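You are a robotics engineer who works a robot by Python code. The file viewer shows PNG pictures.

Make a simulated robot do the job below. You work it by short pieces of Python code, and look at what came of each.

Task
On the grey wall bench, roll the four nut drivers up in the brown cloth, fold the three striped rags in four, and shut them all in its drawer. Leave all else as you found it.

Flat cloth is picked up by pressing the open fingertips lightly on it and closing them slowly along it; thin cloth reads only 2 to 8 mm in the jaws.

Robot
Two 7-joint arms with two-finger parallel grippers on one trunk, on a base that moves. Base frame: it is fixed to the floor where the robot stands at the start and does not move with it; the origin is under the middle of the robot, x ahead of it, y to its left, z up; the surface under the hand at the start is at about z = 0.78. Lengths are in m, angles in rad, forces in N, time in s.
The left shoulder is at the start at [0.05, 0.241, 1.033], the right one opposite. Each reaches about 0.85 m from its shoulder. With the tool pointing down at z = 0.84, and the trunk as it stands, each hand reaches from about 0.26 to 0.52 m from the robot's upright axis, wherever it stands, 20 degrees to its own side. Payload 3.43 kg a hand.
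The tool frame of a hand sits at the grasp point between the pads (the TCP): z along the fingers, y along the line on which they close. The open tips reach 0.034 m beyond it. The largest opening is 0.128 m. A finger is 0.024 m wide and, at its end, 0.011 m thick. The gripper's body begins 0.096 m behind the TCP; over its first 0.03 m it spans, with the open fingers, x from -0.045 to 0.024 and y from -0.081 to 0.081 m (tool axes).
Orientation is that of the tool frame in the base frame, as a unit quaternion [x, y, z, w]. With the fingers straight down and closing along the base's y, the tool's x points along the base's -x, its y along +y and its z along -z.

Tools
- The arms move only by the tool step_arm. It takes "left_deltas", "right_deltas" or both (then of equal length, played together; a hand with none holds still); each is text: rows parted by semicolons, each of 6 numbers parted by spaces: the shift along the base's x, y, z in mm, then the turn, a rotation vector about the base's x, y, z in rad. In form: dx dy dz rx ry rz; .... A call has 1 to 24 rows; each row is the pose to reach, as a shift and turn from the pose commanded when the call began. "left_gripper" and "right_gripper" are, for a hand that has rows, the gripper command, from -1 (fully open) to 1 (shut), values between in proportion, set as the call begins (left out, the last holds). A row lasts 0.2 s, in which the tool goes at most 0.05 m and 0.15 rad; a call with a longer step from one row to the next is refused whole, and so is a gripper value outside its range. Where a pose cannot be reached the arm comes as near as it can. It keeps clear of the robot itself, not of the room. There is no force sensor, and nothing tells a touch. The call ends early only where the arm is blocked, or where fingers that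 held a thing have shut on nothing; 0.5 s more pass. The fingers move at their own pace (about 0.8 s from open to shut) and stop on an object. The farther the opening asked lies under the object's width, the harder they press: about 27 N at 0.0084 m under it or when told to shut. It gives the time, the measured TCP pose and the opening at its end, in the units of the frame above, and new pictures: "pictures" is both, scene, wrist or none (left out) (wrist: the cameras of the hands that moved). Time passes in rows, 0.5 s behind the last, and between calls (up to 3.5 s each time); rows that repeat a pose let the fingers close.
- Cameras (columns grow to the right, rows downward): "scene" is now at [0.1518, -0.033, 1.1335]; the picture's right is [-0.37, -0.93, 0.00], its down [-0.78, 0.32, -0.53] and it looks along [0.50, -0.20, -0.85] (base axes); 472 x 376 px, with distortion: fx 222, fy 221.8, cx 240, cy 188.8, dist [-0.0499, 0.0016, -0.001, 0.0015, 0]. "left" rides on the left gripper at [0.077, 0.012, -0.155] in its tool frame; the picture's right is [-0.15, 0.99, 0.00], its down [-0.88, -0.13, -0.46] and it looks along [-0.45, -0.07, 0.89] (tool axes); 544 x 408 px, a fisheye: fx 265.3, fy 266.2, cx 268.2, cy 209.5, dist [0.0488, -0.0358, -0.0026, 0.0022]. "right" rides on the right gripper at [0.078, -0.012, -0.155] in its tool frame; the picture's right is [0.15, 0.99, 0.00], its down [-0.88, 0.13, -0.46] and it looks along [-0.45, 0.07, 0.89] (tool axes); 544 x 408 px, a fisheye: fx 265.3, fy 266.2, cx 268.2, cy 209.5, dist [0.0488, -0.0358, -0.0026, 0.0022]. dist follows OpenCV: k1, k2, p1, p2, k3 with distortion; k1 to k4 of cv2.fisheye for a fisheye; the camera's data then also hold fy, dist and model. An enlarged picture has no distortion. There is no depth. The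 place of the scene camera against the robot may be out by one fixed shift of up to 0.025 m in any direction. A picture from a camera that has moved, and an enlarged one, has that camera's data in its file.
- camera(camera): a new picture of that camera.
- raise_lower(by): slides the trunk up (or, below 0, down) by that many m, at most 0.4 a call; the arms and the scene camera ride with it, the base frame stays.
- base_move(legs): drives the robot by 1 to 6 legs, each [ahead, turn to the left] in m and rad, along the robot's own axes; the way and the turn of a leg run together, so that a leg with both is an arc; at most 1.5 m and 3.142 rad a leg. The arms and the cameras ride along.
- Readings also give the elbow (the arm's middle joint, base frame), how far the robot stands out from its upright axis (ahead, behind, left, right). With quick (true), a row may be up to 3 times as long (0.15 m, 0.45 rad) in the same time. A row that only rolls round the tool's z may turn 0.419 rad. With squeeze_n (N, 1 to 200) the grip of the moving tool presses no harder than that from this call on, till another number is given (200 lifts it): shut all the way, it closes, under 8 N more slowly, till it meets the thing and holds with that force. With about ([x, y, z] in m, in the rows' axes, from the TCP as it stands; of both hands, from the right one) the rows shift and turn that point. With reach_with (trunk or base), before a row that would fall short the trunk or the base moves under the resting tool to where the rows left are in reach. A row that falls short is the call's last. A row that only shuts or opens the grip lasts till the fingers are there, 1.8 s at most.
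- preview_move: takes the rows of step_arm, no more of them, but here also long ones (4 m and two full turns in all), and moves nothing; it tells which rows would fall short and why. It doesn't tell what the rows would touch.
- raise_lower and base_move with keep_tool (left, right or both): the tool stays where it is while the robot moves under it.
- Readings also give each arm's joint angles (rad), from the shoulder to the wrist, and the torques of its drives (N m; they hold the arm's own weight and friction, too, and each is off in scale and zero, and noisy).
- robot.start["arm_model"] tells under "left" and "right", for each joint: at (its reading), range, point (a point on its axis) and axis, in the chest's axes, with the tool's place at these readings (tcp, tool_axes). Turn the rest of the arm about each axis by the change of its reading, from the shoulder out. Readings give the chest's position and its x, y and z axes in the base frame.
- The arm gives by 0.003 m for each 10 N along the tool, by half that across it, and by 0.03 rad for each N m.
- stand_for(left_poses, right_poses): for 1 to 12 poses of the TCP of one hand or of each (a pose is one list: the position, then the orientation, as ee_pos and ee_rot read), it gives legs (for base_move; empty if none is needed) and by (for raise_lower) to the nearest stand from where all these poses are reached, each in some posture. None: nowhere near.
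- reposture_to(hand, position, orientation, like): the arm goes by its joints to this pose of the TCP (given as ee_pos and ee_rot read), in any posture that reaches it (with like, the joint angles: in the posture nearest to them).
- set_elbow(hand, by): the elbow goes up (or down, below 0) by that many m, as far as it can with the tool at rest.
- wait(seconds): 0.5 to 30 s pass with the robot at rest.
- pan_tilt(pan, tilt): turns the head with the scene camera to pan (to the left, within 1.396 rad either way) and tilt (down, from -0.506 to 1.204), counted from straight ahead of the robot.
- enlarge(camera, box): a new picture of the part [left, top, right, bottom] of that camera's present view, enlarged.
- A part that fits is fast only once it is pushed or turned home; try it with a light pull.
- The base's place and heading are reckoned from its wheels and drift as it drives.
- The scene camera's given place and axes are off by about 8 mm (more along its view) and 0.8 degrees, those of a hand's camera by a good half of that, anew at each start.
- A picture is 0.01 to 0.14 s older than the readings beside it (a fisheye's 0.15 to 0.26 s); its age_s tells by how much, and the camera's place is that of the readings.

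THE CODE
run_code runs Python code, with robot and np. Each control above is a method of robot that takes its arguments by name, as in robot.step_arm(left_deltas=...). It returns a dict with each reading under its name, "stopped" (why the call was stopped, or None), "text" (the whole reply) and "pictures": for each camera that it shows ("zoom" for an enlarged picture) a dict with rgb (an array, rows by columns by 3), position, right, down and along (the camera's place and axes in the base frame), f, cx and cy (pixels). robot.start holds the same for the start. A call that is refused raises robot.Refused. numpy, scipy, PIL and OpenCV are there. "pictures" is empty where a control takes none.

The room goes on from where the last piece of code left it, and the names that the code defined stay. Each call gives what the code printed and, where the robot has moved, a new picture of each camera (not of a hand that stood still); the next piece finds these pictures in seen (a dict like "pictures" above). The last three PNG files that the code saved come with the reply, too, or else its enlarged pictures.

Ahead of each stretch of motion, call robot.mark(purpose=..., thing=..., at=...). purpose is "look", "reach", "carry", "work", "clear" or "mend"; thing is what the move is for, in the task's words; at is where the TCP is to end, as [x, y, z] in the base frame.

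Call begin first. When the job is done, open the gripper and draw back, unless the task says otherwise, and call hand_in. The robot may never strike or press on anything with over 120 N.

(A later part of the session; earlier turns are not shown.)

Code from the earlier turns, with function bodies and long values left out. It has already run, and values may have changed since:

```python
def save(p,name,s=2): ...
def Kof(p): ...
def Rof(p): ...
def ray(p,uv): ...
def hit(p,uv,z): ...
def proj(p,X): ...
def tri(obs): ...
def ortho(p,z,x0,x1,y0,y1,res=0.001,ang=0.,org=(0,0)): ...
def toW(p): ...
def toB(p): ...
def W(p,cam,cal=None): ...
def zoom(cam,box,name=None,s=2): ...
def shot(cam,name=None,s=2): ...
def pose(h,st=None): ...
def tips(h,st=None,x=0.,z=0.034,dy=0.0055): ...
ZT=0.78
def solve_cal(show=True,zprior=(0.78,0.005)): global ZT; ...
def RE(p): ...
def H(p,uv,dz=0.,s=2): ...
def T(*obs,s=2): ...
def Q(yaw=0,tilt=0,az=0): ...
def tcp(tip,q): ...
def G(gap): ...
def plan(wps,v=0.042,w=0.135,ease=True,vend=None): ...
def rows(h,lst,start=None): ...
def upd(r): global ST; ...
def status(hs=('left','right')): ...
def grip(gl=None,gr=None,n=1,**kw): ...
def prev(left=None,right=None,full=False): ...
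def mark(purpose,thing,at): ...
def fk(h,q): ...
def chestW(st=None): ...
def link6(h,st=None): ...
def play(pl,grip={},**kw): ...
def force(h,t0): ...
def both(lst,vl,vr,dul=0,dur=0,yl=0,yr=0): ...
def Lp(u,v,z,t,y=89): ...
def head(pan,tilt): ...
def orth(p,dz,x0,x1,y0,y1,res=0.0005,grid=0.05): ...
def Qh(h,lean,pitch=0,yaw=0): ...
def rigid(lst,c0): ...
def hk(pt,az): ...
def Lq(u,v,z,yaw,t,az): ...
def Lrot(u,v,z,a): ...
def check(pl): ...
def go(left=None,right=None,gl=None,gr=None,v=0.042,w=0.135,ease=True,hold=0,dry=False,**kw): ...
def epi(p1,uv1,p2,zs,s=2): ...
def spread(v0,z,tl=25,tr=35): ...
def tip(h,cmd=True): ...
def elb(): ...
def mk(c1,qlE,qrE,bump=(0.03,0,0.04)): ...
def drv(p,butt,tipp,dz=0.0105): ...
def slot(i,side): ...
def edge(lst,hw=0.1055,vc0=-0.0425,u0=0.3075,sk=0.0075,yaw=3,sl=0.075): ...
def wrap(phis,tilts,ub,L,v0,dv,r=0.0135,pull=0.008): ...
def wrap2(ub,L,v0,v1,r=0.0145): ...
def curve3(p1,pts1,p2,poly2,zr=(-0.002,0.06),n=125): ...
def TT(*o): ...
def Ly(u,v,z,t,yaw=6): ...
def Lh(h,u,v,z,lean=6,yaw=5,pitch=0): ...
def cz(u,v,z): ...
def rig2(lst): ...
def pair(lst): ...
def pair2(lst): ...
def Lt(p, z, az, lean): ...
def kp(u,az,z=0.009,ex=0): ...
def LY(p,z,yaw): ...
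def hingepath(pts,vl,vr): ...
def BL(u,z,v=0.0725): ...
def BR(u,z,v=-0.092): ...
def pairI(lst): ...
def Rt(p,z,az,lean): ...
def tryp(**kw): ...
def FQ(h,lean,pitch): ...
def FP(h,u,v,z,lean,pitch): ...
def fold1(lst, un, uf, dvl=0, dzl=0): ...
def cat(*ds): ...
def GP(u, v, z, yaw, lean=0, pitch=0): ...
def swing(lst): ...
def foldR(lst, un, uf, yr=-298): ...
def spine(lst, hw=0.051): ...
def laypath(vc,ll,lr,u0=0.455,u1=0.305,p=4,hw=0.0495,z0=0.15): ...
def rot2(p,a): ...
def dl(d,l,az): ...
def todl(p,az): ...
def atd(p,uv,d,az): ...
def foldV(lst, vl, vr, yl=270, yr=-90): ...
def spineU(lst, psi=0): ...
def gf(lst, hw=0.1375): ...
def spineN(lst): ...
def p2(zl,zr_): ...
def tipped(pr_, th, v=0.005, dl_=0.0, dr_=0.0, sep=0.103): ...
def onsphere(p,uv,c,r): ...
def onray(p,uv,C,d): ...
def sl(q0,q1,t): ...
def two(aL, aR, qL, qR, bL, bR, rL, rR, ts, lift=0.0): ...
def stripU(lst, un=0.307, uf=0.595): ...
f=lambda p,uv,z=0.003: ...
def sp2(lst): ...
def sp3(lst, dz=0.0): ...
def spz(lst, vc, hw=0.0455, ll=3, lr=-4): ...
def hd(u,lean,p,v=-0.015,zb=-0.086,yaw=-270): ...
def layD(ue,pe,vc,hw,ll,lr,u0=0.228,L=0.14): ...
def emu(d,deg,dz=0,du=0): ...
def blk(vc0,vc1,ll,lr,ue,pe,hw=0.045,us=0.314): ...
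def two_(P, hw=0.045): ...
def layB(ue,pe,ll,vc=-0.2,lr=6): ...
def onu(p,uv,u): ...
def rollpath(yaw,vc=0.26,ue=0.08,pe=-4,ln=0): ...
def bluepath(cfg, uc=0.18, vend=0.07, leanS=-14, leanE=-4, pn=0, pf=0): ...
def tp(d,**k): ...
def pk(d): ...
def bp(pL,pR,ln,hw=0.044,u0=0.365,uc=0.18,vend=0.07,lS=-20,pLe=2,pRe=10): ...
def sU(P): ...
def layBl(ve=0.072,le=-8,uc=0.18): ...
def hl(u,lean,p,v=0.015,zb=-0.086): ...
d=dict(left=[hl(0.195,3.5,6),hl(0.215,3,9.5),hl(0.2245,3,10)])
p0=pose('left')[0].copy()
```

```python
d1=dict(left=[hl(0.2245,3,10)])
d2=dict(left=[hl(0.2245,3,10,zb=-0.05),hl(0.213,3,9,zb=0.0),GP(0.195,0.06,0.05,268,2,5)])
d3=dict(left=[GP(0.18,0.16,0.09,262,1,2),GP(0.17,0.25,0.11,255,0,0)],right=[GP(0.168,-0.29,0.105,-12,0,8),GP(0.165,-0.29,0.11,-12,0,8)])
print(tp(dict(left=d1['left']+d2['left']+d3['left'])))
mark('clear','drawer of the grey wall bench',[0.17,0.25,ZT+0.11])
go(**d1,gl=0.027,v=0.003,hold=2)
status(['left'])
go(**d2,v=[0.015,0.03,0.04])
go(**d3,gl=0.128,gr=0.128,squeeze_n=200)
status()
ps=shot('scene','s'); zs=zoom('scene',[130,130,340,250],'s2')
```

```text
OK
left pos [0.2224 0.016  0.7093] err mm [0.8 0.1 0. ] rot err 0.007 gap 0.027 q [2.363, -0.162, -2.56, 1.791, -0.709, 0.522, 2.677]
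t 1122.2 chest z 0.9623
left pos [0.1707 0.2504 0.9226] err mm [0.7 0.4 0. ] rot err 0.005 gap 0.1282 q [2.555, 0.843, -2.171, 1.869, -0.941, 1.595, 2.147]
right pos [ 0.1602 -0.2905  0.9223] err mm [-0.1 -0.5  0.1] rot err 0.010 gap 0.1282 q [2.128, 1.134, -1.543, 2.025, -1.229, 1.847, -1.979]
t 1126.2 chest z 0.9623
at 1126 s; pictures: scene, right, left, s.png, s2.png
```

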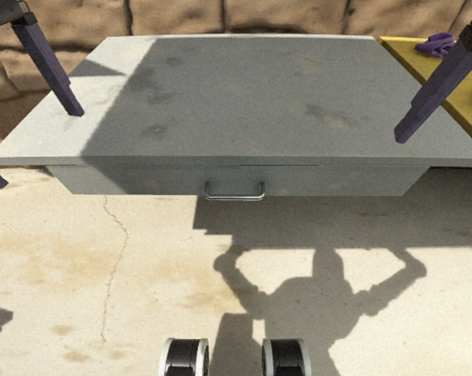

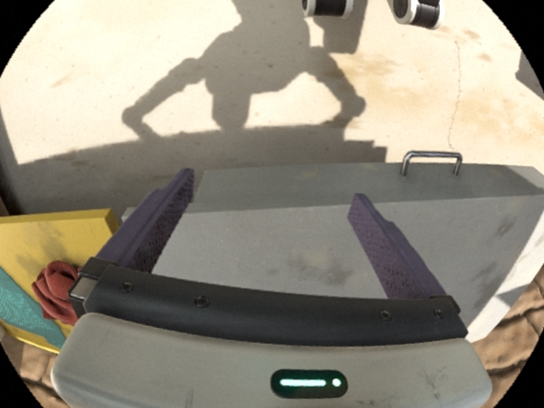

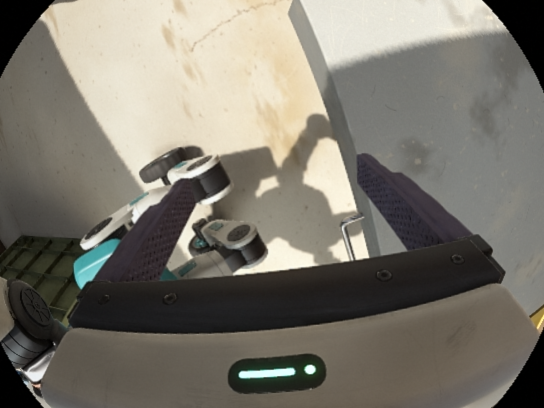

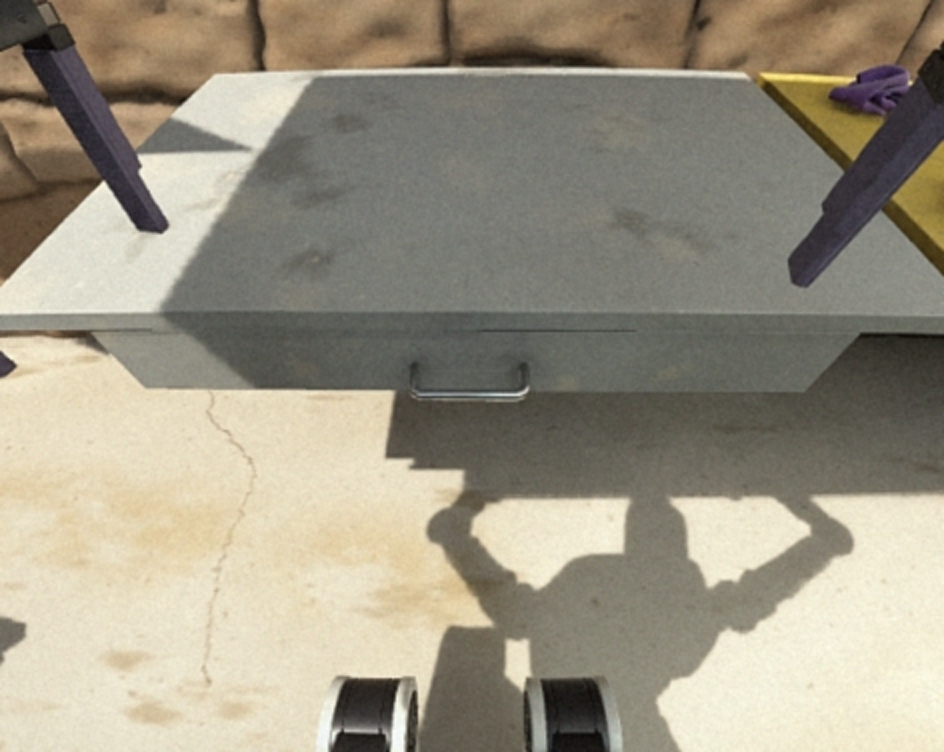

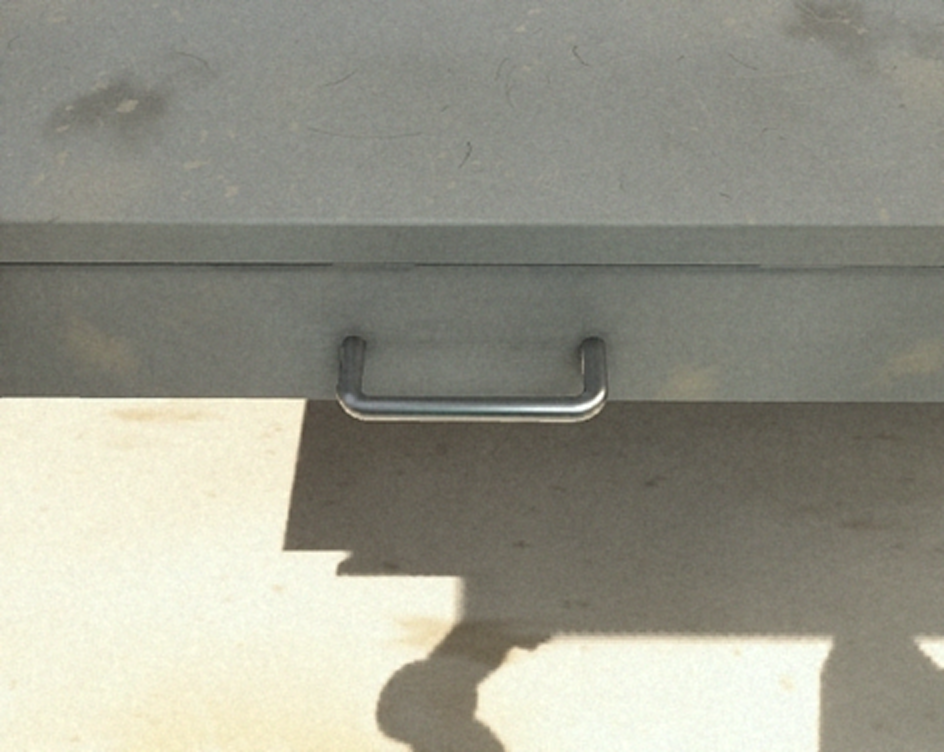

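Request:
hand_in()

```text
Handed in.
```

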